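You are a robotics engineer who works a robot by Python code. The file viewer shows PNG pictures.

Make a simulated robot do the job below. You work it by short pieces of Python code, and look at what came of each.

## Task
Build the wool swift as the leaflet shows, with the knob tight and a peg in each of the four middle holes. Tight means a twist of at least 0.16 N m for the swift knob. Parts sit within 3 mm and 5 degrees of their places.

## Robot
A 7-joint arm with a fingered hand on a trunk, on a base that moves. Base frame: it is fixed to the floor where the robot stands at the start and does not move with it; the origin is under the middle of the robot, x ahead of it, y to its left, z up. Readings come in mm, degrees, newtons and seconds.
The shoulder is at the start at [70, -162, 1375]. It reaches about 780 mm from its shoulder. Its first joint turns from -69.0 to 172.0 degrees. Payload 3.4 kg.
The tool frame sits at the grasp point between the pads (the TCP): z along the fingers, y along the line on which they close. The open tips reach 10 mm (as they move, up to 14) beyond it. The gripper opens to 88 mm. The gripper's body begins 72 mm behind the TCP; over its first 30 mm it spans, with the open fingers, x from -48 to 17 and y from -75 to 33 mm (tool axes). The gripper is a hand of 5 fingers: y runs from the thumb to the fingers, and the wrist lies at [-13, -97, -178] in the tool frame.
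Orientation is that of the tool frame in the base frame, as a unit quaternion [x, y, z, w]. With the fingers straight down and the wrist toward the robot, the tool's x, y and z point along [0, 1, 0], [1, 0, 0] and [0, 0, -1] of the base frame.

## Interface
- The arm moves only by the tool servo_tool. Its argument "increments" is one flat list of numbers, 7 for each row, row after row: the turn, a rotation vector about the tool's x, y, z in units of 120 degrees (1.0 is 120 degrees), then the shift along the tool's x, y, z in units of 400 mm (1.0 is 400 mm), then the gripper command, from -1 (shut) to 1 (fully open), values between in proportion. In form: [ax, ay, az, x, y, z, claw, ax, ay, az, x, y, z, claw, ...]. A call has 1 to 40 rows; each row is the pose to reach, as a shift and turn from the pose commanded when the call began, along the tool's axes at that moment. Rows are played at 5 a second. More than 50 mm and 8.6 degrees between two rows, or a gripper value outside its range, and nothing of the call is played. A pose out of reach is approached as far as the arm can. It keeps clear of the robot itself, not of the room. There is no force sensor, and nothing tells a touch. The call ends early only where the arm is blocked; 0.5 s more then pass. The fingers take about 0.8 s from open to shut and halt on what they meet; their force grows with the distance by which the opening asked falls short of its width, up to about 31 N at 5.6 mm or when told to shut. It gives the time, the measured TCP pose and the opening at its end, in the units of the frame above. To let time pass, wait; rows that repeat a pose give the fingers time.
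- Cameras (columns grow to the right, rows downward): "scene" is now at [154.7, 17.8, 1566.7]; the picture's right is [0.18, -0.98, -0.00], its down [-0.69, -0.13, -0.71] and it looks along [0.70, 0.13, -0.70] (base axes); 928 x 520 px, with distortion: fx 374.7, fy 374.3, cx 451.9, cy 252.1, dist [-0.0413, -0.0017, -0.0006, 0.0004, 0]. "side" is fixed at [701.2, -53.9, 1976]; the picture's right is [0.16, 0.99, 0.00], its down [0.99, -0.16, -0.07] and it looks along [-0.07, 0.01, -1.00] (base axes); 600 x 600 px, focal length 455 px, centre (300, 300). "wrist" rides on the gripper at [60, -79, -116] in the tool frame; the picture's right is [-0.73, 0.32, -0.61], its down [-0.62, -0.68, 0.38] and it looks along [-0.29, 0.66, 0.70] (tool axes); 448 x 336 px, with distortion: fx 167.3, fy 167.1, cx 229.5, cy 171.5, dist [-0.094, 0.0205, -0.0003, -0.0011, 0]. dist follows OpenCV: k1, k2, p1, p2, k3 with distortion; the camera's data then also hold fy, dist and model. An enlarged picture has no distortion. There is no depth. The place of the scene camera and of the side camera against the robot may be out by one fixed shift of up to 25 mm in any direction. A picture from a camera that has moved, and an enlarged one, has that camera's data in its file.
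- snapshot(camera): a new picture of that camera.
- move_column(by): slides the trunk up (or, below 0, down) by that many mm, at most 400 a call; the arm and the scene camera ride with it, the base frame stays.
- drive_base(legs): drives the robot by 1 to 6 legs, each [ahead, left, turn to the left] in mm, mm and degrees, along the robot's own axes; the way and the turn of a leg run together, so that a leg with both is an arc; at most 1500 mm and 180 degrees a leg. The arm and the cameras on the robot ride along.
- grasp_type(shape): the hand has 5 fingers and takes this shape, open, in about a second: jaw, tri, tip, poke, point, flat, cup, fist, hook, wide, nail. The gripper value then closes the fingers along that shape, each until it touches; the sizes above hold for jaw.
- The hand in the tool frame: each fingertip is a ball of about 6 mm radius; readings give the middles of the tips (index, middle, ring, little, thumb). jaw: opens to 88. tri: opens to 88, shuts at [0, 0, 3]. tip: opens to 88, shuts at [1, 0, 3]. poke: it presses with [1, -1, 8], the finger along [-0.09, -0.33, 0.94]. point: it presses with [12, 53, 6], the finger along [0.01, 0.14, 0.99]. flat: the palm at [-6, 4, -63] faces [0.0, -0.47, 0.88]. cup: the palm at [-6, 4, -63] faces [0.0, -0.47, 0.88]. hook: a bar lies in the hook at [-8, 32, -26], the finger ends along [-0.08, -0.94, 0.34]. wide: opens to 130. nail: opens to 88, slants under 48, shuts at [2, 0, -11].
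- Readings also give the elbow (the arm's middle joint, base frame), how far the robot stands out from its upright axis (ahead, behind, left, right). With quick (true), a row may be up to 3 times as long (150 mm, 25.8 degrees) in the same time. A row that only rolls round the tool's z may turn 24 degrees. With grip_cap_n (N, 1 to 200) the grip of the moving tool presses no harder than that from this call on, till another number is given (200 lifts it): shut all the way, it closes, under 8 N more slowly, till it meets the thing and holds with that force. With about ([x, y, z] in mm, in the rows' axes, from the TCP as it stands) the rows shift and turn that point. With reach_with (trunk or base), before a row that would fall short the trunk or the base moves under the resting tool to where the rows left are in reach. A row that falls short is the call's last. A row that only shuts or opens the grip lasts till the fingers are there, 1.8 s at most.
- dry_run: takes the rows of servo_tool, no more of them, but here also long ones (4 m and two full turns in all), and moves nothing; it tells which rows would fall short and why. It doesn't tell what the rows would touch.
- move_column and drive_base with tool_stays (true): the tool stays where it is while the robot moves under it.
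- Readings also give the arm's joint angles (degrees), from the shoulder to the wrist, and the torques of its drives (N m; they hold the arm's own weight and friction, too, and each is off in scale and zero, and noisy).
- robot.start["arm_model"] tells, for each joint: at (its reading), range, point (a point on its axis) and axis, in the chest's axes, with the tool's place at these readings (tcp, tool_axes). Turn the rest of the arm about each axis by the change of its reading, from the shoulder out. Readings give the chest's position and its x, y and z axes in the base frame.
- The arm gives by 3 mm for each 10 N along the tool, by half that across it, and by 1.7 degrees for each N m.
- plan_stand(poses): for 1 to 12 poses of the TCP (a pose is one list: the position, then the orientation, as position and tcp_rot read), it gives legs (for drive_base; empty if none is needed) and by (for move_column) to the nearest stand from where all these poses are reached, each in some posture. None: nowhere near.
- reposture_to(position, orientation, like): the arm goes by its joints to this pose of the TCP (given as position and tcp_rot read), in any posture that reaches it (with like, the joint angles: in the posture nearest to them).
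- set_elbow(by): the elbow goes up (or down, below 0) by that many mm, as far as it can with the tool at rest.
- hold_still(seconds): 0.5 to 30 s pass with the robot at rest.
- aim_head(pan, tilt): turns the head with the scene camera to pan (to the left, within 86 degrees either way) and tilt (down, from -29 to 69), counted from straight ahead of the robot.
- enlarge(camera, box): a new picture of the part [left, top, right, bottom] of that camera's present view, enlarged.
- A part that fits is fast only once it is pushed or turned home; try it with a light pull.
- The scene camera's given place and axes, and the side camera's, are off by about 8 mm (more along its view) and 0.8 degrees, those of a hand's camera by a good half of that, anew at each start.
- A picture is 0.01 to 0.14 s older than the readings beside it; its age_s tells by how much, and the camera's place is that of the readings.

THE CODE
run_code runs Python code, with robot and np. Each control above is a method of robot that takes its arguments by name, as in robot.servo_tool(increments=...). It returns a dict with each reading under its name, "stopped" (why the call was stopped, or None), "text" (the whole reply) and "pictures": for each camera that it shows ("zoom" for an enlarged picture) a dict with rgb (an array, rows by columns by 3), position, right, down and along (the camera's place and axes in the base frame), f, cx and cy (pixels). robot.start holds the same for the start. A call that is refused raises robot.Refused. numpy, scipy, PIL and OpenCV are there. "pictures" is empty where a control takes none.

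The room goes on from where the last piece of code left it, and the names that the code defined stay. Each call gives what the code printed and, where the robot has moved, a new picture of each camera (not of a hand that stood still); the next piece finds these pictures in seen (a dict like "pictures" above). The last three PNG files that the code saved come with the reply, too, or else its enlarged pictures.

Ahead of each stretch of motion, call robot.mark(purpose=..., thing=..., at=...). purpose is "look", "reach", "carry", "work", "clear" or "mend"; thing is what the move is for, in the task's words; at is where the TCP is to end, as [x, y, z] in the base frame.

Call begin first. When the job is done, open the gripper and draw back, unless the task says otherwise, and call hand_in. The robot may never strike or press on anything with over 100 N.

Request:
begin()

```text
The code runs in /workdir/runs/start0.
time_s: 0.0
position: [329.2, -384.4, 1160.5]
tcp_rot: [0.707, 0.707, 0.001, -0.001]
gripper_width: 87.4
shape: jaw
fingertips: [[5.2, 49.1, 1.8], [-9.5, 50.6, 2.7], [-23.0, 50.3, 0.2], [-36.5, 48.5, -15.4], [-0.3, -50.1, 0.5]]
joint angles: [61.5, 112.0, -79.4, 131.8, -113.7, 37.8, -146.2]
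joint torques: [1.36, 4.89, 4.37, 0.02, -0.18, -0.37, 0.02]
elbow: [-4.9, -458.8, 1419.8]
trunk travel left (down, up): [-861.0, 79.0]
robot x, y, heading: [0.9, -5.0, 0.1]
stands out: [394.0, 261.0, 261.0, 522.0]
chest position: [1.2, -1.8, 1376.1]
chest axes: [[1.0, 0.0, 0.0002], [0.0, 1.0, 0.0012], [-0.0002, -0.0012, 1.0]]
head pan, tilt: [10.6, 44.6]
at 0 s; pictures: scene, wrist, side
```

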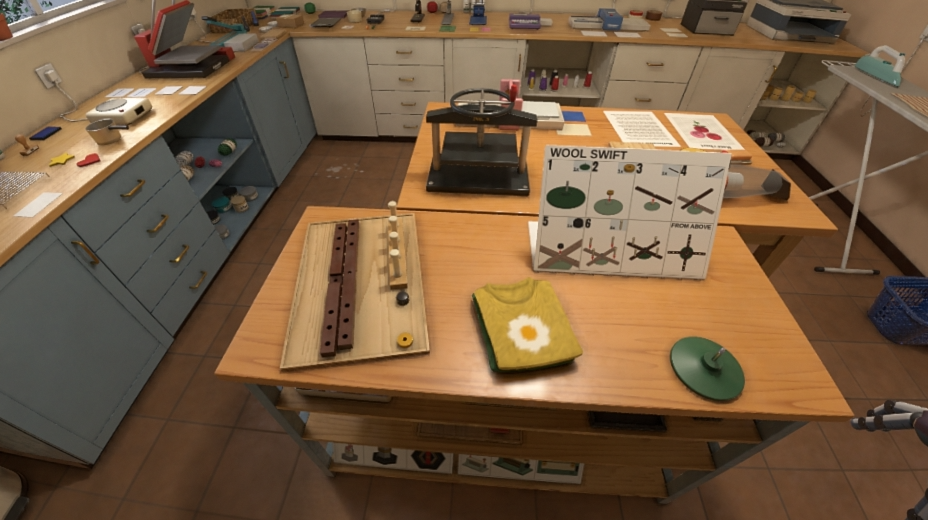

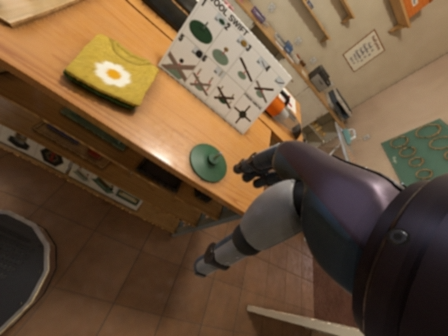

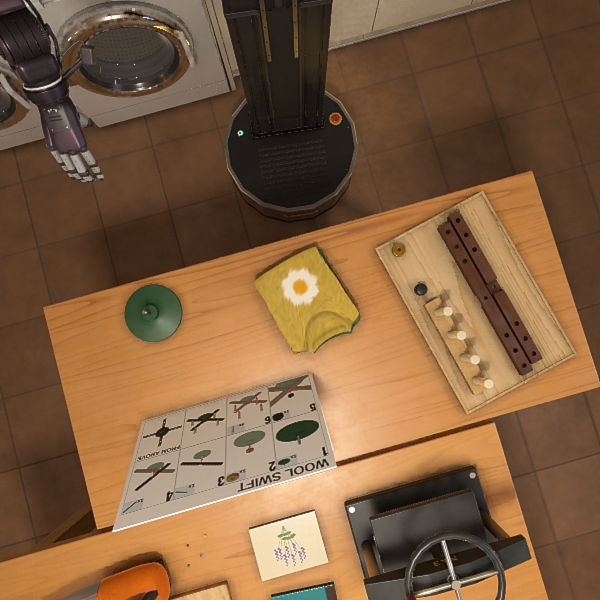

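```python
from PIL import Image
print(robot.start.keys())
print(robot.start['arm_model'])
for k,v in robot.start['pictures'].items():
    print(k,{a:b for a,b in v.items() if a!='rgb'})
r=robot.enlarge(camera='scene',box=[525,135,735,285])
print(r['text'])
z=r['pictures']['zoom']; print(z['rgb'].shape)
Image.fromarray(z['rgb']).save('leaf.png')
r=robot.enlarge(camera='scene',box=[270,190,450,380])
z=r['pictures']['zoom']; print(z['rgb'].shape)
Image.fromarray(z['rgb']).save('tray.png')
r=robot.enlarge(camera='side',box=[365,180,595,420])
z=r['pictures']['zoom']; print(z['rgb'].shape)
Image.fromarray(z['rgb']).save('tray2.png')
```

```text
dict_keys(['stopped', 'text', 'time_s', 'position', 'tcp_rot', 'gripper_width', 'shape', 'fingertips', 'joint angles', 'joint torques', 'elbow', 'trunk travel left (down, up)', 'robot x, y, heading', 'stands out', 'chest position', 'chest axes', 'head pan, tilt', 'pictures', 'arm_model'])
{'at': [61.46, 112.02, -79.45, 131.75, -113.67, 37.82, -146.22], 'range': [[-66.0, 170.0], [-23.0, 147.0], [-147.0, 147.0], [2.0, 144.0], [-164.0, 164.0], [-81.0, 81.0], [-172.0, 172.0]], 'point': [[70.3, -93.5, -1.0], [70.3, -160.1, -0.9], [39.7, -246.0, 15.8], [-6.2, -456.9, 47.0], [77.4, -455.1, 18.5], [233.9, -394.4, -39.2], [267.0, -394.4, -83.1]], 'axis': [[0.0, -1.0, 0.0012], [-0.478, -0.001, -0.8784], [-0.3293, -0.9268, 0.1803], [0.3208, 0.0698, 0.9446], [0.8818, 0.3419, -0.3248], [-0.4454, 0.8303, -0.3351], [0.6015, 0.0002, -0.7989]], 'slides': [False, False, False, False, False, False, False], 'tcp': [330.7, -381.8, -217.1], 'tool_axes': [[-0.0014, 1.0, -0.0008], [1.0, 0.0014, -0.0004], [-0.0004, -0.0008, -1.0]]}
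scene {'position': array([ 154.7,   17.8, 1566.7]), 'right': array([ 0.184 , -0.9829, -0.0011]), 'down': array([-0.6905, -0.1284, -0.7118]), 'along': array([ 0.6995,  0.1317, -0.7024]), 'f': 374.7, 'cx': 451.9, 'cy': 252.1, 'fy': 374.3, 'dist': array([-0.0413, -0.0017, -0.0006,  0.0004,  0.    ]), 'model': 'radial', 'age_s': 0.03}
wrist {'position': array([ 249.7, -324.9, 1275.1]), 'right': array([ 0.3246, -0.7264,  0.6058]), 'down': array([-0.6804, -0.6242, -0.3839]), 'along': array([ 0.6571, -0.2876, -0.6968]), 'f': 167.3, 'cx': 229.5, 'cy': 171.5, 'fy': 167.1, 'dist': array([-0.094 ,  0.0205, -0.0003, -0.0011,  0.    ]), 'model': 'radial', 'age_s': 0.035}
side {'position': array([ 701.2,  -53.9, 1976. ]), 'right': array([0.1573, 0.9876, 0.    ]), 'down': array([ 0.9853, -0.1569, -0.067 ]), 'along': array([-0.0662,  0.0105, -0.9978]), 'f': 454.7, 'cx': 300.0, 'cy': 300.0, 'age_s': 0.02}
3.36 times; it has an f, cx and cy of its own
(518, 928, 3)
(518, 928, 3)
(600, 600, 3)
at 0 s; pictures: leaf.png, tray.png, tray2.png
```

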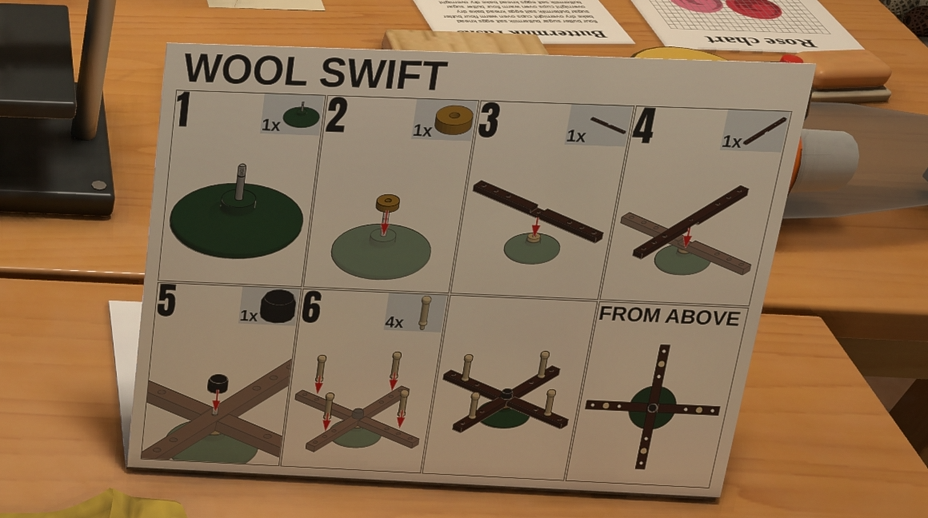

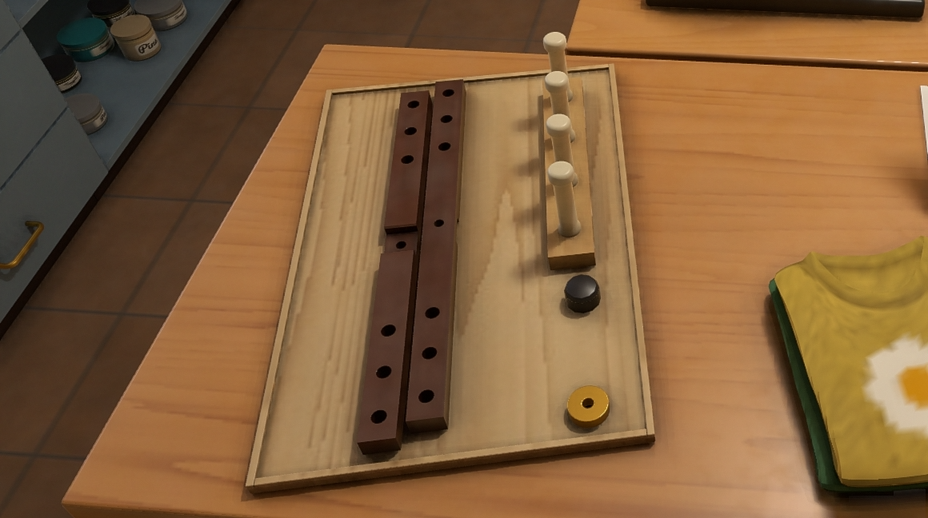

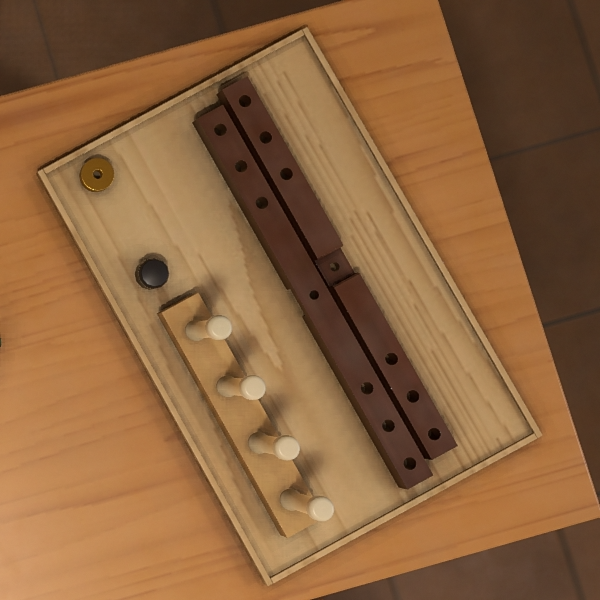

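```python
def zoom(cam,box,name=None):
    r=robot.enlarge(camera=cam,box=box)
    z=r['pictures']['zoom']
    if name: Image.fromarray(z['rgb']).save(name)
    return z
zoom('scene',[540,160,640,225],'a.png')
zoom('scene',[625,160,725,225],'b.png')
zoom('scene',[535,210,635,275],'c.png')
```

```text
at 0 s; pictures: a.png, b.png, c.png
```

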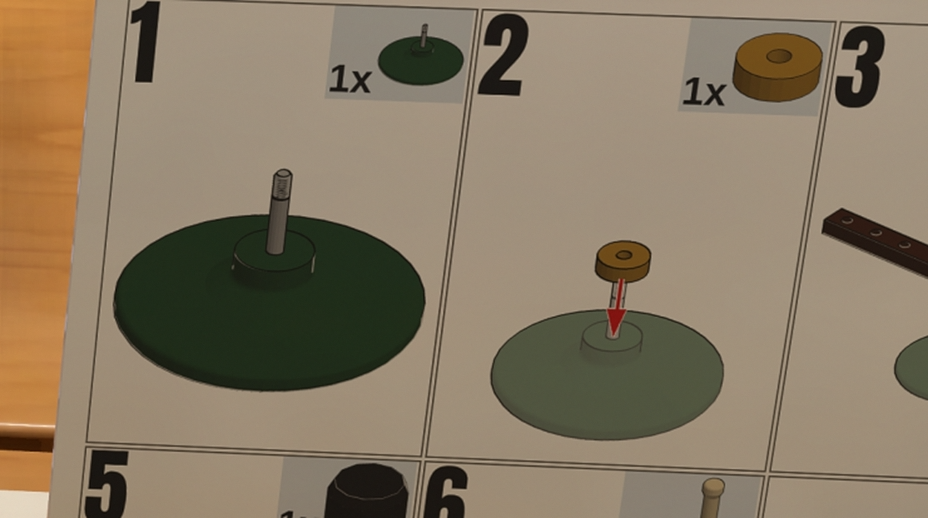

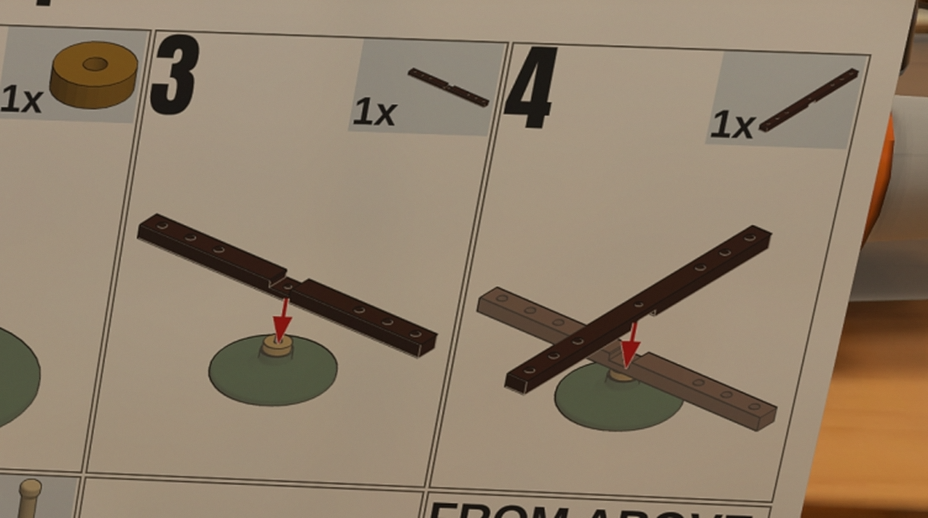

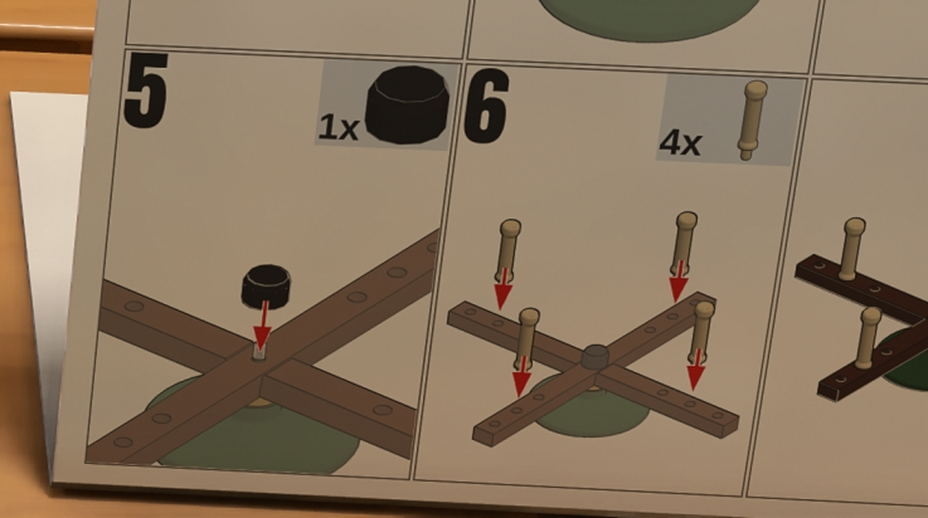

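```python
zoom('scene',[620,215,720,280],'a.png')
zb1=zoom('scene',[660,330,760,405],'b.png')
zb2=zoom('side',[105,265,205,365],'c.png')
```

```text
at 0 s; pictures: a.png, b.png, c.png
```

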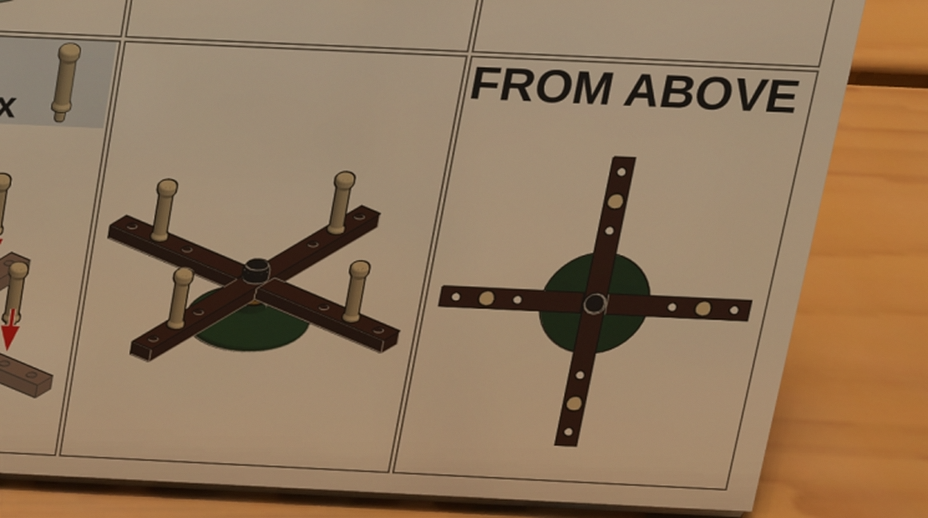

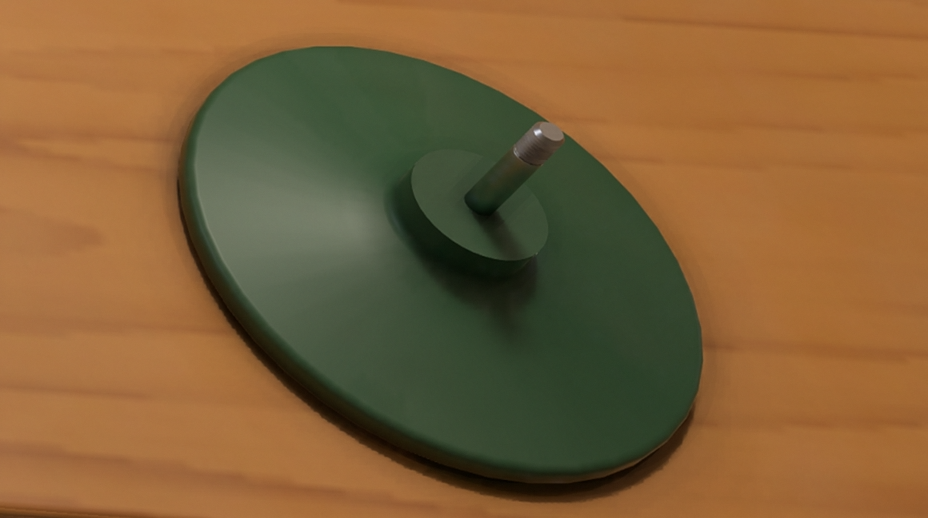

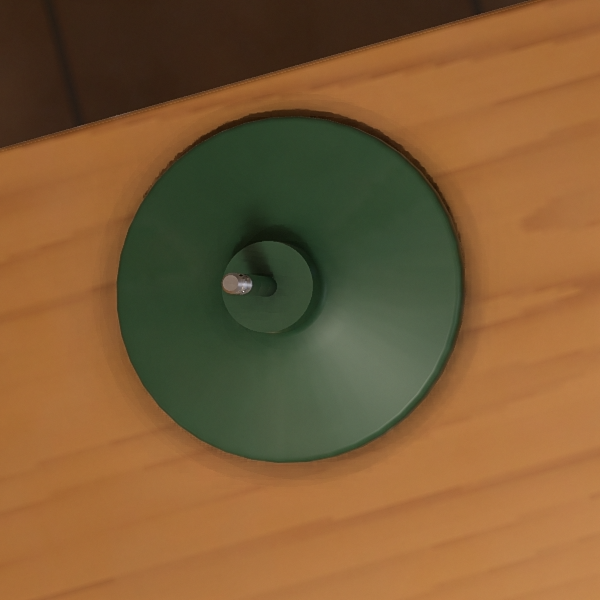

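```python
import cv2
from scipy.spatial.transform import Rotation as Rot
from scipy.optimize import least_squares
np.set_printoptions(precision=2,suppress=True,linewidth=160)
def cam(p): return {a:b for a,b in p.items() if a!='rgb'}
def ray(p,u,v):
    f=p['f']; fy=p.get('fy',f)
    if p.get('dist') is not None and np.any(p['dist']):
        K=np.array([[f,0,p['cx']],[0,fy,p['cy']],[0,0,1.]])
        x,y=cv2.undistortPointsIter(np.array([[[u,v]]],float),K,np.array(p['dist'],float),None,None,(3,100,1e-9))[0,0]
    else:
        x=(u-p['cx'])/f; y=(v-p['cy'])/fy
    d=x*np.array(p['right'])+y*np.array(p['down'])+np.array(p['along'])
    return np.array(p['position'],float), d/np.linalg.norm(d)
def proj(p,X):
    X=np.atleast_2d(X)-p['position']
    c=np.stack([X@p['right'],X@p['down'],X@p['along']],1)
    x=c[:,0]/c[:,2]; y=c[:,1]/c[:,2]
    if p.get('dist') is not None and np.any(p['dist']):
        k1,k2,p1,p2,k3=p['dist']; r2=x*x+y*y; s=1+k1*r2+k2*r2**2+k3*r2**3
        x,y=x*s+2*p1*x*y+p2*(r2+2*x*x), y*s+p1*(r2+2*y*y)+2*p2*x*y
    return np.stack([p['f']*x+p['cx'],p.get('fy',p['f'])*y+p['cy']],1)
def atz(p,u,v,z):
    o,d=ray(p,u,v); return o+d*(z-o[2])/d[2]
def tri(*rays):
    A=np.zeros((3,3));b=np.zeros(3)
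    for o,d in rays:
        M=np.eye(3)-np.outer(d,d);A+=M;b+=M@o
    X=np.linalg.solve(A,b)
    return X,[np.linalg.norm((np.eye(3)-np.outer(d,d))@(X-o)) for o,d in rays]
print(cam(zb1));print(cam(zb2))
print(tri(ray(zb1,548,131),ray(zb2,230,284)))
print(tri(ray(zb1,480,205),ray(zb2,268,286)))
zs1=zoom('scene',[360,275,450,360],'a.png')
zt1=zoom('side',[365,220,465,320],'b.png')
zs2=zoom('scene',[350,195,440,295],'c.png')
```

```text
{'position': array([ 154.7,   17.8, 1566.7]), 'right': array([ 0.18, -0.98, -0.  ]), 'down': array([-0.69, -0.13, -0.71]), 'along': array([ 0.7 ,  0.13, -0.7 ]), 'f': 2421.7, 'cx': -1254.2, 'cy': -512.3, 'age_s': 0.03}
{'position': array([ 701.2,  -53.9, 1976. ]), 'right': array([0.16, 0.99, 0.  ]), 'down': array([ 0.99, -0.16, -0.07]), 'along': array([-0.07,  0.01, -1.  ]), 'f': 2728.2, 'cx': 1170.0, 'cy': 210.0, 'age_s': 0.02}
(array([ 601.61, -403.67,  958.12]), [np.float64(9.94319978443015), np.float64(9.943199784430195)])
(array([ 600.75, -403.1 ,  918.9 ]), [np.float64(10.750896046850016), np.float64(10.750896046849899)])
at 0 s; pictures: a.png, b.png, c.png
```

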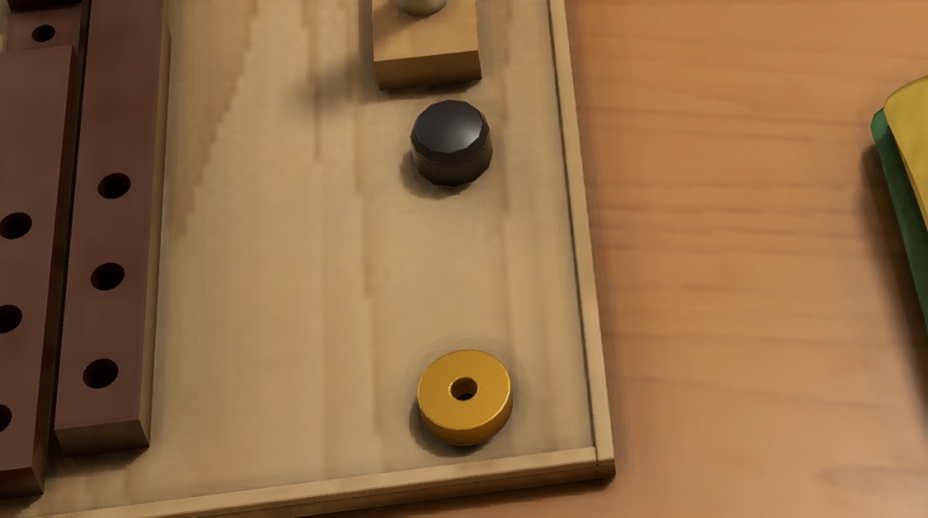

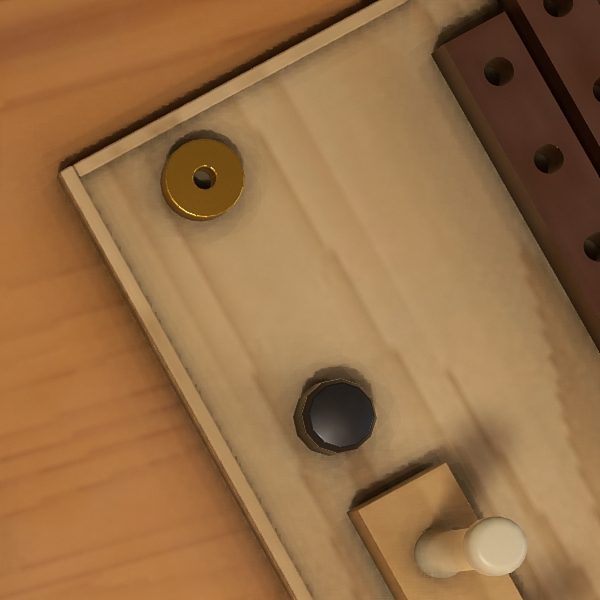

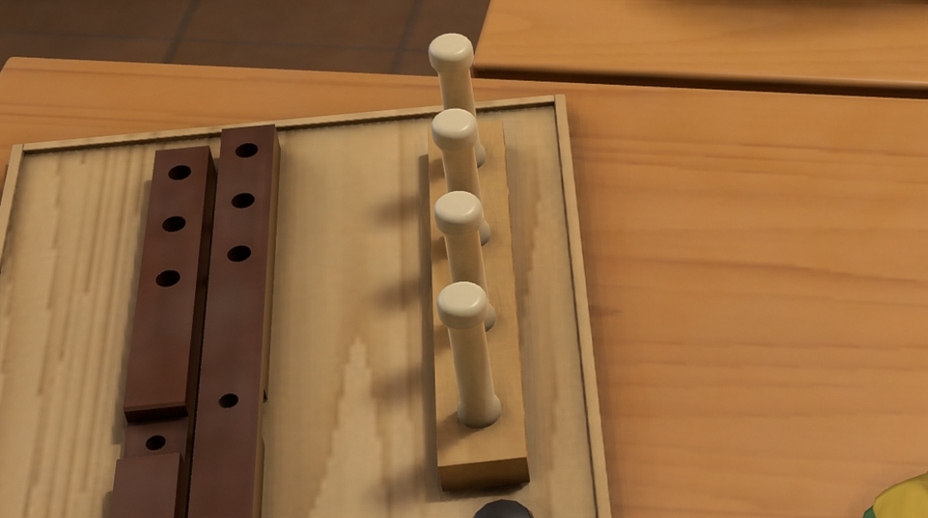

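```python
zt2=zoom('side',[430,200,530,300],'a.png')
zt3=zoom('side',[455,280,555,380],'b.png')
zt4=zoom('side',[415,295,515,395],'c.png')
```

```text
at 0 s; pictures: a.png, b.png, c.png
```

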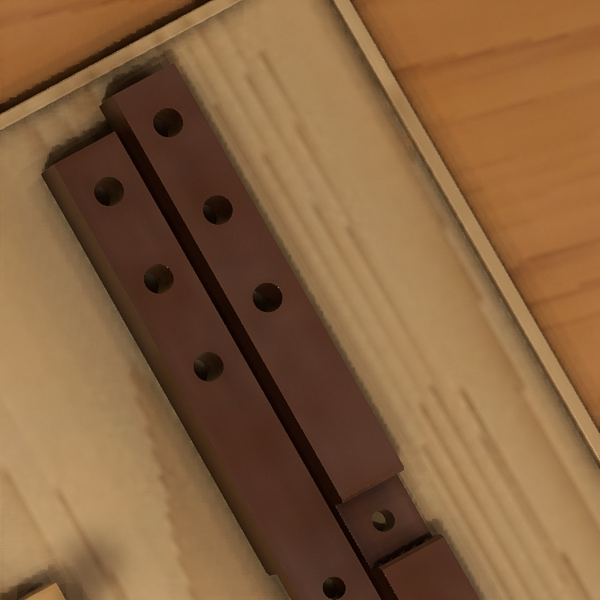

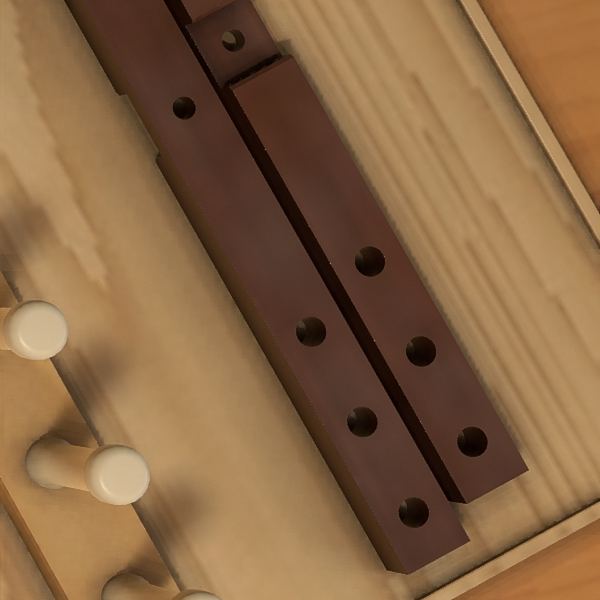

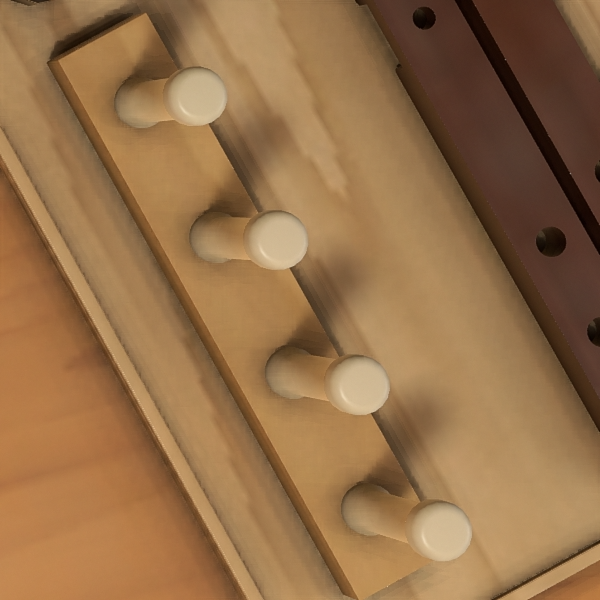

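```python
zh1=zoom('side',[25,105,125,205],'a.png')
zh2=zoom('scene',[828,380,928,450],'b.png')
zh3=zoom('wrist',[170,110,310,215],'c.png')
R0=Rot.from_quat(robot.start['tcp_rot']).as_matrix(); P0=np.array(robot.start['position'])
T=np.array(robot.start['fingertips'])@R0.T+P0
print(T)
for z in (zh1,zh2,zh3): print(proj(z,T))
print(robot.start['tcp_rot'],robot.start['position'])
```

```text
[[ 378.3  -379.19 1158.71]
 [ 379.8  -393.89 1157.77]
 [ 379.5  -407.4  1160.23]
 [ 377.7  -420.94 1175.8 ]
 [ 279.1  -384.7  1160.  ]]
[[432.12 474.87]
 [386.42 488.03]
 [338.58 491.36]
 [267.92 476.11]
 [371.27 163.78]]
[[159.08 260.4 ]
 [244.86 269.74]
 [345.91 281.22]
 [523.4  273.55]
 [618.48 976.18]]
[[219.52 170.03]
 [247.61 194.17]
 [277.4  215.04]
 [334.32 226.43]
 [115.71 465.59]]
[0.707, 0.707, 0.001, -0.001] [329.2, -384.4, 1160.5]
at 0 s; pictures: a.png, b.png, c.png
```

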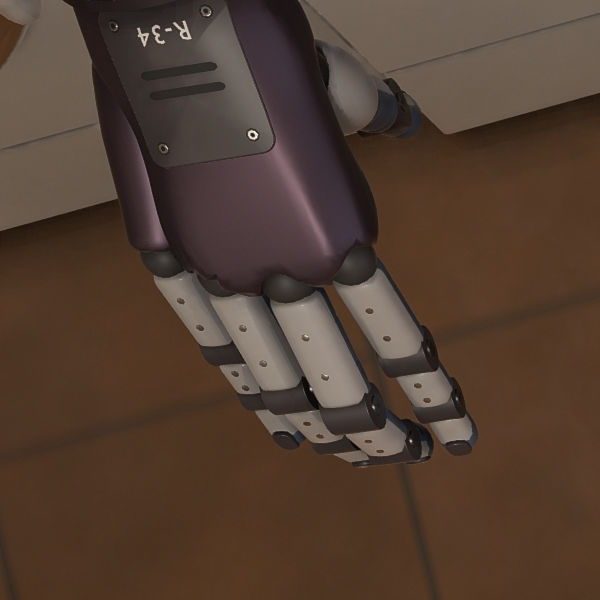

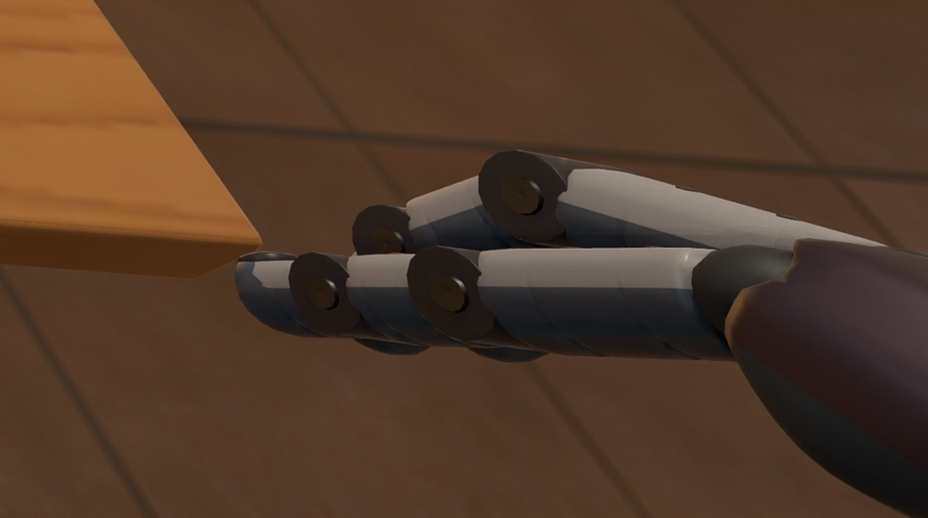

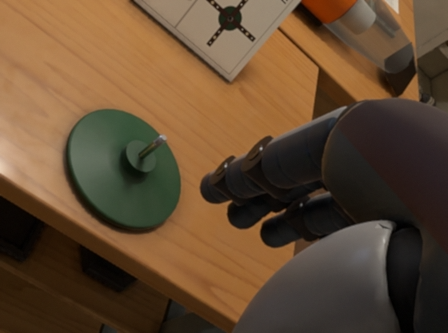

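```python
zs3=zoom('scene',[270,280,400,372],'a.png')
zs4=zoom('scene',[290,205,400,290],'b.png')
zw1=zoom('wrist',[175,130,250,186],'c.png')
```

```text
at 0 s; pictures: a.png, b.png, c.png
```

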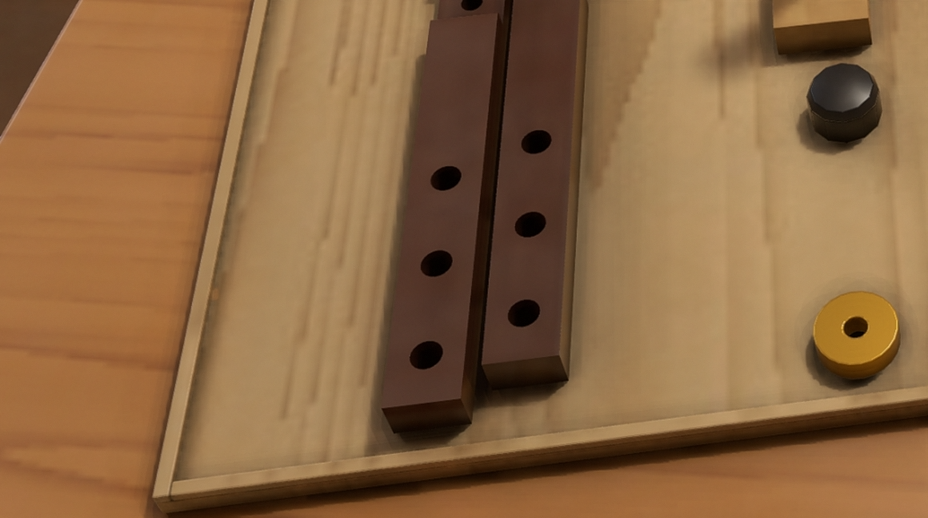

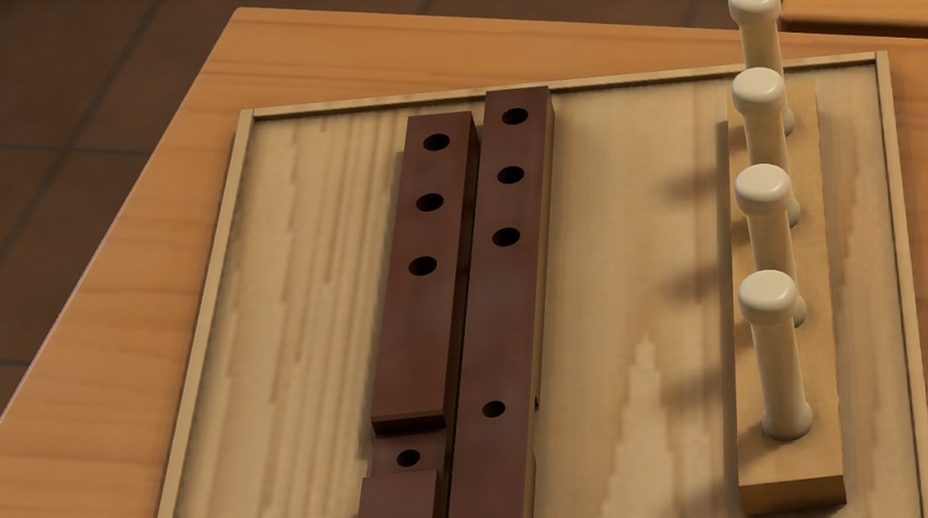

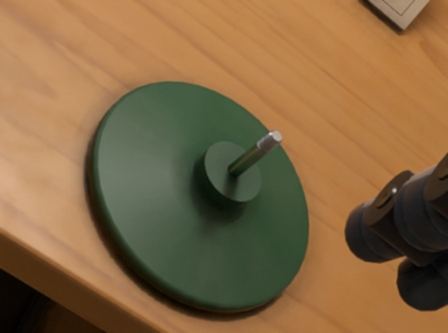

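```python
zw2=zoom('wrist',[150,20,310,140],'a.png')
zt5=zoom('side',[30,290,350,545],'b.png')
zs5=zoom('scene',[520,135,870,430],'c.png')
```

```text
at 0 s; pictures: a.png, b.png, c.png
```

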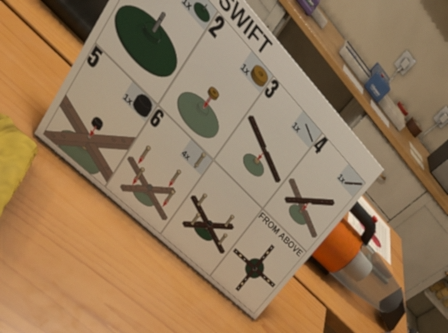

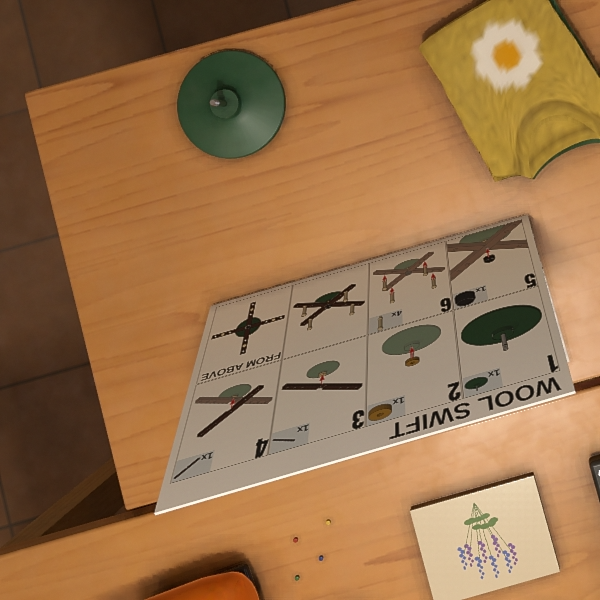

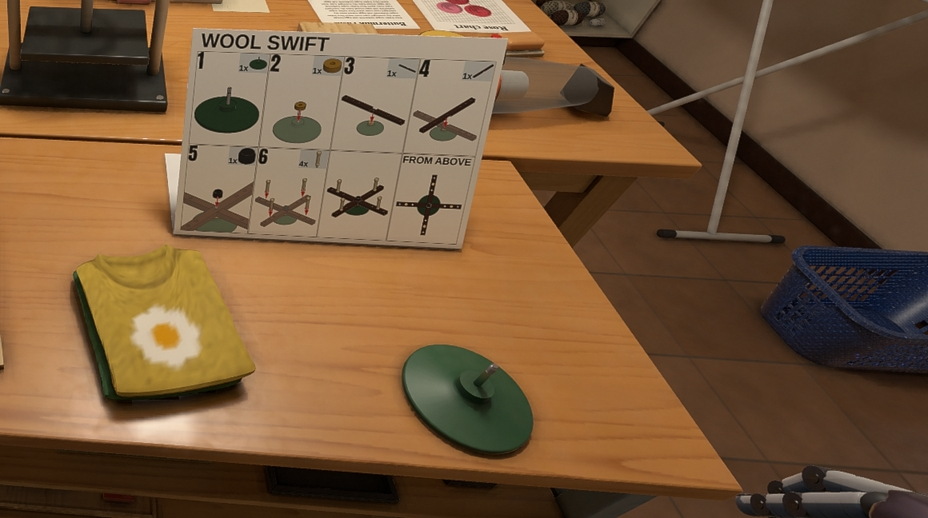

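```python
from scipy import ndimage as ndi
def edgefit(z,u,v,r0,r1,n=72,sign=1,ch=None,sm=1.0):
    # radial edge search, ellipse fit; sign=+1 dark inside
    g=z['rgb'].astype(float); g=g.mean(2) if ch is None else g@np.array(ch,float)
    g=ndi.gaussian_filter(g,sm)
    c=np.array([u,v],float)
    for it in range(3):
        pts=[]
        for a in np.linspace(0,2*np.pi,n,endpoint=False):
            rr=np.arange(r0,r1,0.25)
            xs=c[0]+rr*np.cos(a); ys=c[1]+rr*np.sin(a)
            pr=ndi.map_coordinates(g,[ys,xs],order=1,mode='nearest')
            d=np.gradient(pr)*sign
            k=np.argmax(d); pts.append((xs[k],ys[k]))
        pts=np.array(pts,np.float32); keep=np.ones(len(pts),bool)
        for j in range(4):
            e=cv2.fitEllipse(pts[keep])
            th=np.radians(e[2]); q=(pts-np.array(e[0]))@np.array([[np.cos(th),-np.sin(th)],[np.sin(th),np.cos(th)]])
            res=(np.hypot(q[:,0]/(e[1][0]/2),q[:,1]/(e[1][1]/2))-1)*np.mean(e[1])/2
            keep=np.abs(res)<max(0.5,np.percentile(np.abs(res),75))
        c=np.array(e[0])
    return c,e[1],np.std(res[keep])
OBS=[]
def add(cn,z,name,u,v,s=1.0): OBS.append((cn,cam(z),name,float(u),float(v),s))
def addh(cn,z,name,u,v,r0=6,r1=21):
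    c,ax,sd=edgefit(z,u,v,r0,r1,ch=[1,0,0]); print(cn,name,c,np.round(ax,1),round(sd,2)); add(cn,z,name,c[0],c[1],0.7)
for nm,uv in dict(L0=(426,355),L1=(436,263),L2=(446,178),U0=(524,313),U1=(530,224),U2=(536,141)).items(): addh('scene',zs3,nm,*uv)
for nm,uv in dict(L3=(422,266),L4=(429,202),L5=(436,142),U3=(506,237),U4=(511,175),U5=(515,116),Lc=(408,458),Uc=(493,409)).items(): addh('scene',zs4,nm,*uv,r0=5,r1=18)
for nm,uv in dict(L0=(168,122),L1=(218,210),L2=(267,297),U0=(108,191),U1=(158,279),U2=(208,367)).items(): addh('side',zt2,nm,*uv,r0=11)
for nm,uv in dict(L3=(370,261),L4=(421,351),L5=(472,441),U3=(311,331),U4=(362,421),U5=(413,512)).items(): addh('side',zt3,nm,*uv,r0=11)
for nm,uv in dict(Lc=(233,41),Uc=(184,108)).items(): addh('side',zt3,nm,*uv,r0=9,r1=15)
```

```text
scene L0 [425.83 354.64] [25.9 34.6] 0.17
scene L1 [435.99 263.08] [24.2 32.8] 0.16
scene L2 [445.51 177.73] [22.8 31.5] 0.19
scene U0 [523.43 312.82] [25.6 33.3] 0.14
scene U1 [529.87 224.07] [23.9 32. ] 0.17
scene U2 [535.95 141.43] [22.4 30.6] 0.18
scene L3 [422.44 265.61] [18.5 28.7] 0.22
scene L4 [429.39 201.97] [17.3 27.7] 0.19
scene L5 [436.1  141.91] [16.5 26.7] 0.23
scene U3 [505.76 236.57] [17.9 28.2] 0.24
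scene U4 [510.25 174.59] [17.1 27.4] 0.2
scene U5 [514.51 115.99] [16.3 26.2] 0.19
scene Lc [407.92 457.8 ] [16.3 23.8] 0.19
scene Uc [493.38 408.63] [16. 23.] 0.21
side L0 [167.64 122.19] [28.8 29.7] 0.19
side L1 [217.27 209.48] [29.  29.8] 0.19
side L2 [267.05 297.07] [29.  29.7] 0.18
side U0 [108.56 190.99] [28.8 29.6] 0.21
side U1 [158.17 278.6 ] [28.1 29.8] 0.18
side U2 [208.1  366.29] [28.8 29.5] 0.19
side L3 [369.5  261.15] [29.5 30.2] 0.17
side L4 [420.57 350.93] [29.6 30.5] 0.15
side L5 [472.04 441.44] [29.5 30.6] 0.16
side U3 [310.72 331.42] [29.5 30.4] 0.18
side U4 [361.84 421.5 ] [29.5 30.7] 0.18
side U5 [413.38 512.3 ] [29.7 30.5] 0.18
side Lc [232.91  39.96] [22.  23.1] 0.2
side Uc [183.7  107.54] [22.3 23. ] 0.19
at 0 s; pictures: none, as the robot has not moved
```

```python
OBS=[(a,b,c,u+0.5,v+0.5,s) for a,b,c,u,v,s in OBS]
add('scene',zb1,'axle',548,131,1.5); add('side',zb2,'axle',230.5,284.5,1); add('wrist',zw1,'axle',277,136,1)
add('scene',zb1,'hub',480,205.5,1.5); add('side',zb2,'hub',268,286.5,1); add('wrist',zw1,'hub',233,171.5,1)
add('scene',zs1,'washer',463.5,388.5,1); add('side',zt1,'washer',204.5,177,1)
add('scene',zs1,'knob',451,127,2); add('side',zt1,'knob',342,416,2)
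for i,(a,b) in enumerate(zip([(462,298),(458,206),(454,123),(451,47)],[(197,96),(278,240),(359,385),(441,531)])):
    add('scene',zs2,f'peg{i}',*a,2); add('side',zt4,f'peg{i}',*b,2)
add('scene',zs5,'lfTR',507,39,1.5); add('side',zt5,'lfTR',155,514,1.5); add('wrist',zw2,'lfTR',383,169,1.5)
add('scene',zs5,'lfTL',192,30,1.5); add('side',zt5,'lfTL',575,392,1.5)
add('scene',zs5,'lfBR',461,248,1.5); add('side',zt5,'lfBR',213,305,1.5); add('wrist',zw2,'lfBR',254,319,1.5)
add('scene',zs5,'lfBL',173,233,1.5); add('side',zt5,'lfBL',528,215,1.5); add('wrist',zw2,'lfBL',34,133,1.5)
add('scene',zs5,'lfX',429,205,1); add('side',zt5,'lfX',248.5,327,1); add('wrist',zw2,'lfX',254.5,268,1)
add('scene',zs5,'tabR',741,490,2); add('side',zt5,'tabR',26,94,2)
add('scene',zs1,'trayc',614,459,2); add('side',zt1,'trayc',60,171,2)
KNOWN={}
KNOWN['i0']=T[0]; KNOWN['r0']=T[2]; KNOWN['m0']=T[1]; KNOWN['t0']=T[4]
add('scene',zh2,'i0',272,293,12); add('side',zh1,'i0',457,433,6); add('wrist',zh3,'i0',215,188,3); add('wrist',zh3,'m0',242,213,3); add('wrist',zh3,'r0',276,231,3)
add('side',zh1,'t0',404,122,6)
def corr(cn,p,th):
    p=dict(p); Rm=np.stack([p['right'],p['down'],p['along']],1)
    U,_,Vt=np.linalg.svd(Rm); Rm=U@Vt
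    k={'scene':3,'side':9,'wrist':15}[cn]
    p['position']=np.array(p['position'])+Rm@th[k:k+3]+(th[:3] if cn!='wrist' else 0)
    Rm=Rm@Rot.from_rotvec(np.radians(th[k+3:k+6])).as_matrix()
    p['right'],p['down'],p['along']=Rm.T
    return p
SIG=np.array([14]*3+[5,5,9,.5,.5,.5]*2+[3,3,5,.3,.3,.3])
PLANES=[['L0','L1','L2','L3','L4','L5','U0','U1','U2','U3','U4','U5','Uc'],['peg0','peg1','peg2','peg3'],['lfTL','lfTR'],['lfBL','lfBR']]
VERT=[('axle','hub')]
def solve(th0=None,verbose=True):
    names=sorted({o[2] for o in OBS}-set(KNOWN))
    th0=np.zeros(21) if th0 is None else th0
    names=[n for n in names if sum(o[2]==n for o in OBS)>1]
    X0=[tri(*[ray(corr(o[0],o[1],th0),o[3],o[4]) for o in OBS if o[2]==n])[0] for n in names]
    obs=[o for o in OBS if o[2] in names or o[2] in KNOWN]
    def f(x):
        th=x[:21]; P=dict(zip(names,x[21:].reshape(-1,3))); P.update(KNOWN)
        r=[th/SIG]; cache={}
        for cn,p,n,u,v,s in obs:
            key=(cn,tuple(p['position']),p['cx'],p['cy'],p['f'],tuple(p['along']))
            if key not in cache: cache[key]=corr(cn,p,th)
            r.append((proj(cache[key],P[n])[0]-[u,v])/s)
        for pl in PLANES:
            zz=np.array([P[n][2] for n in pl if n in P]); r.append((zz-zz.mean())/0.3)
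        for a,b in VERT: r.append((P[a][:2]-P[b][:2])/0.3)
        return np.concatenate(r)
    s=least_squares(f,np.r_[th0,np.ravel(X0)],loss='soft_l1',f_scale=2,x_scale='jac')
    th=s.x[:21]; P=dict(zip(names,s.x[21:].reshape(-1,3)))
    C=np.linalg.inv(s.jac.T@s.jac); sd=np.sqrt(np.diag(C))
    if verbose:
        print('shift',th[:3],'scene',th[3:9],'side',th[9:15],'wrist',th[15:]); print('sd',sd[:21],'cost',s.cost)
        r=f(s.x)[21:21+2*len(obs)].reshape(-1,2)
        for o,q in zip(obs,r):
            if np.hypot(*q)>2.5: print('res',o[0],o[2],q*o[5])
        for i,n in enumerate(names): print(n,P[n],sd[21+3*i:24+3*i])
    return th,P
TH,PT=solve()
```

```text
shift [ 6.71 -4.31 -6.69] scene [-0.53  0.79  3.08 -0.29 -0.84 -0.18] side [-0.95  0.96 -1.48 -0.19 -0.39 -0.02] wrist [ 1.36 -5.84  0.35  0.08  0.03  0.12]
sd [4.88 5.43 6.58 3.93 4.42 5.6  0.09 0.25 0.23 3.94 4.48 6.84 0.22 0.23 0.24 1.   1.06 3.08 0.24 0.21 0.23] cost 10.198820343726677
L0 [509.96 349.11 890.2 ] [3.75 7.87 5.09]
L1 [547.83 362.34 890.18] [4.01 8.06 5.08]
L2 [585.72 375.55 890.18] [4.29 8.24 5.08]
L3 [775.26 441.6  890.22] [6.01 9.24 5.08]
L4 [813.07 454.82 890.23] [6.39 9.45 5.09]
L5 [850.99 468.07 890.19] [6.79 9.67 5.09]
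Lc [680.45 408.48 881.31] [5.11 8.73 5.2 ]
U0 [533.62 320.85 890.17] [3.79 7.56 5.06]
U1 [571.52 334.12 890.15] [4.07 7.75 5.06]
U2 [609.35 347.39 890.15] [4.38 7.94 5.06]
U3 [798.78 413.69 890.2 ] [6.17 8.94 5.07]
U4 [836.59 426.94 890.19] [6.56 9.16 5.07]
U5 [874.52 440.25 890.16] [6.97 9.38 5.08]
Uc [704.11 380.48 890.24] [5.23 8.43 5.06]
axle [ 614.23 -412.81  936.46] [3.17 1.75 3.48]
hub [ 613.96 -412.85  895.33] [3.19 1.77 3.95]
knob [659.94 234.71 889.14] [4.54 6.74 4.98]
lfBL [814.73 -55.54 867.41] [5.87 4.11 5.07]
lfBR [ 864.23 -472.1   867.42] [6.32 3.36 5.07]
lfTL [ 964.62  -37.98 1125.82] [7.15 4.46 2.9 ]
lfTR [1015.96 -456.37 1125.85] [7.67 3.37 2.9 ]
lfX [ 889.09 -411.76  922.69] [6.35 2.78 4.44]
peg0 [719.59 262.85 964.3 ] [5.03 7.04 4.07]
peg1 [776.31 282.73 964.31] [5.6  7.34 4.07]
peg2 [832.87 302.54 964.29] [6.19 7.65 4.07]
peg3 [889.53 322.33 964.29] [6.8  7.96 4.07]
tabR [ 557.6  -679.27  859.74] [3.55 5.4  6.56]
trayc [543.42 143.55 875.89] [3.39 5.61 5.06]
washer [556.01 199.27 882.8 ] [3.58 6.21 4.88]
at 0 s; pictures: none, as the robot has not moved
```

```python
AM=robot.start['arm_model']
AQ=np.array(AM['at']); AP=np.array(AM['point']); AA=np.array(AM['axis']); AA/=np.linalg.norm(AA,axis=1)[:,None]
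RNG=np.array(AM['range']); ATCP=np.array(AM['tcp']); AR=np.array(AM['tool_axes']).T
U,_,Vt=np.linalg.svd(AR); AR=U@Vt
def rod(a,t):
    K=np.array([[0,-a[2],a[1]],[a[2],0,-a[0]],[-a[1],a[0],0]]); return np.eye(3)+np.sin(t)*K+(1-np.cos(t))*K@K
def fk(q,full=False):
    R=np.eye(3); t=np.zeros(3); pts=[];axs=[]
    for i in range(7):
        pts.append(R@AP[i]+t); axs.append(R@AA[i])
        Ri=rod(AA[i],np.radians(q[i]-AQ[i])); ti=AP[i]-Ri@AP[i]
        t=R@ti+t; R=R@Ri
    p=R@ATCP+t; Rt=R@AR
    return (p,Rt,np.array(pts),np.array(axs)) if full else (p,Rt)
def Rdown(yaw,pitch=0,roll=0):
    # tool y along heading yaw; pitch about tool x, roll about tool y
    c,s=np.cos(np.radians(yaw)),np.sin(np.radians(yaw))
    R=np.array([[-s,c,0],[c,s,0],[0,0,-1.]]).T
    return R@Rot.from_euler('xy',[pitch,roll],degrees=True).as_matrix()
def ik(p,R,q0,iters=80,marg=3):
    q=np.array(q0,float); lo=RNG[:,0]+marg; hi=RNG[:,1]-marg; q=np.clip(q,lo,hi)
    for it in range(iters):
        pp,RR,pts,axs=fk(q,True)
        e=np.r_[(p-pp)/300,Rot.from_matrix(R@RR.T).as_rotvec()]
        if np.linalg.norm(e)<1e-3: return q,True
        J=np.vstack([np.cross(axs,pp-pts).T/300,axs.T])
        w=np.ones(7)
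        for k in range(2):
            Jw=J*w; dq=np.degrees(Jw.T@np.linalg.solve(Jw@Jw.T+1e-3*np.eye(6),e))*w
            bad=((q<=lo)&(dq<0))|((q>=hi)&(dq>0))
            if not bad.any(): break
            w[bad]=0
        dq*=min(1,20/max(1e-9,np.abs(dq).max())); q=np.clip(q+dq,lo,hi)
    return q,False
def tochest(p,R,st):
    x,y,h,z=st; Rz=Rot.from_euler('z',h,degrees=True).as_matrix()
    return Rz.T@(np.array(p)-[x,y,z]),Rz.T@R
sd=corr('side',robot.start['pictures']['side'],TH)
print('table corners',atz(sd,533,172,863),atz(sd,44,308,863),atz(sd,600,386,863))
print('shirt',[atz(sd,*uv,890) for uv in [(255,280),(316,245),(360,315),(295,352)]])
z=corr('side',zt3,TH)
print('L end',atz(z,528,469,890.2),atz(z,465,504,890.2),np.linalg.norm(atz(z,528,469,890.2)-atz(z,465,504,890.2)))
print('U end',np.linalg.norm(atz(z,470,540,890.2)-atz(z,407,575,890.2)))
print('notch', np.linalg.norm(atz(z,233,90,890.2)-atz(z,291,56,890.2)))
print(fk(AQ,True)[2])
poses=[[*PT['washer'][:2],880,*Rot.from_matrix(Rdown(45)).as_quat()],
[*PT['Lc'][:2],882,*Rot.from_matrix(Rdown(109)).as_quat()],
[*PT['peg3'][:2],950,*Rot.from_matrix(Rdown(45)).as_quat()],
[*PT['axle'][:2],930,*Rot.from_matrix(Rdown(20)).as_quat()],
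[*PT['axle'][:2],930,*Rot.from_matrix(Rdown(-70)).as_quat()],
[715,-513,985,*Rot.from_matrix(Rdown(-30)).as_quat()]]
r=robot.plan_stand(poses=[[float(a) for a in p] for p in poses]); print(r['text'])
```

```text
table corners [414.56 564.   863.  ] [ 558.74 -677.71  863.  ] [955.22 623.34 863.  ]
shirt [array([ 575.28, -154.54,  890.  ]), array([514.88,   2.8 , 890.  ]), array([697.09,  79.3 , 890.  ]), array([759.3 , -86.79, 890.  ])]
L end [864.74 487.49 890.2 ] [874.29 460.6  890.2 ] 28.541738198912817
U end 28.47696458401403
notch 26.911316761810706
[[  70.3  -93.5   -1. ]
 [  70.3 -160.1   -0.9]
 [  39.7 -246.    15.8]
 [  -6.2 -456.9   47. ]
 [  77.4 -455.1   18.5]
 [ 233.9 -394.4  -39.2]
 [ 267.  -394.4  -83.1]]
legs: [[225.0, -75.0, 0.0], [0.0, 0.0, 90.0]]
by: -100.0
at 0 s; pictures: scene, wrist, side
```

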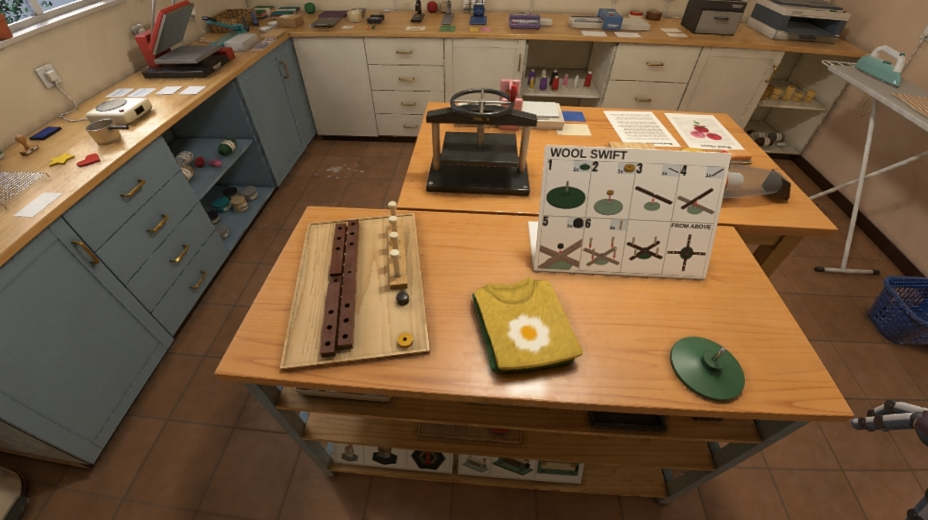

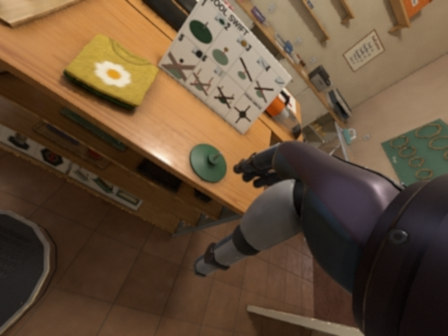

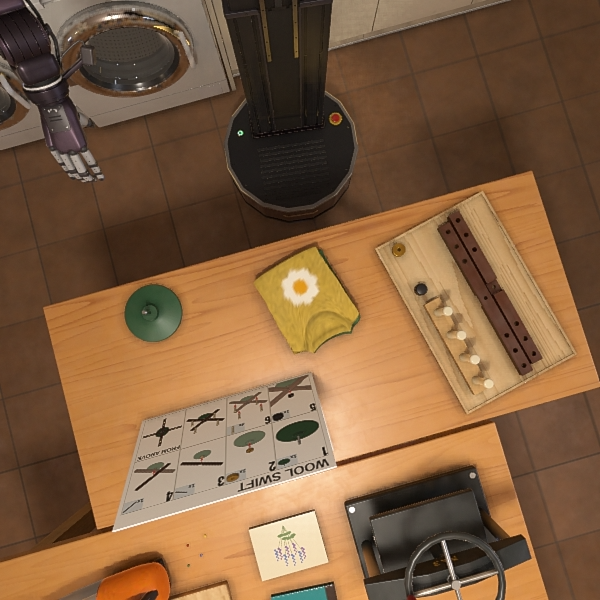

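```python
import time
def yawrange(p,st,yaws=np.arange(-150,181,10),marg=6):
    out=[]; q=AQ.copy()
    seeds=[AQ,np.array([80,60,-60,60,-100,0,-100.]),np.array([60,30,-30,60,0,0,0.])]
    for y in yaws:
        pc,Rc=tochest(p,Rdown(y),st)
        w=pc+Rc@np.array([-13,-97,-178.])
        ok=False
        if np.linalg.norm(w-[70,-160,0])<600:
            for s in [q]+seeds:
                qq,ok=ik(pc,Rc,s,iters=40,marg=marg)
                if ok: q=qq;break
        if ok: out.append(y)
    return out
def rs(a):
    if not a: return '-'
    s=[];st=a[0]
    for i,j in zip(a,a[1:]+[None]):
        if j is None or j-i>10: s.append(f'{st}..{i}'); st=j
    return ','.join(s)
locs=dict(washer=[556,199,880],L=[680,408,882],peg3=[890,322,950],axle=[614,-413,935],far=[714,-513,1000])
t=time.time()
for st in [(180,60,0,1250),(180,40,30,1250),(185,0,50,1250),(190,-50,70,1250)]:
    print(st,{k:rs(yawrange(v,st)) for k,v in locs.items()},round(time.time()-t))
```

```text
(180, 60, 0, 1250) {'washer': '0..170', 'L': '-', 'peg3': '-', 'axle': '-150..70', 'far': '-100..0'} 6
(180, 40, 30, 1250) {'washer': '-150..-120,20..180', 'L': '0..90', 'peg3': '-', 'axle': '-150..70', 'far': '-120..10'} 12
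(185, 0, 50, 1250) {'washer': '-150..-90,50..180', 'L': '-20..110', 'peg3': '20..40', 'axle': '-150..30,180..180', 'far': '-130..0'} 20
(190, -50, 70, 1250) {'washer': '-150..-90,60..180', 'L': '-30..120', 'peg3': '0..60', 'axle': '-150..-80,-50..20', 'far': '-130..-10'} 29
at 0 s; pictures: none, as the robot has not moved
```

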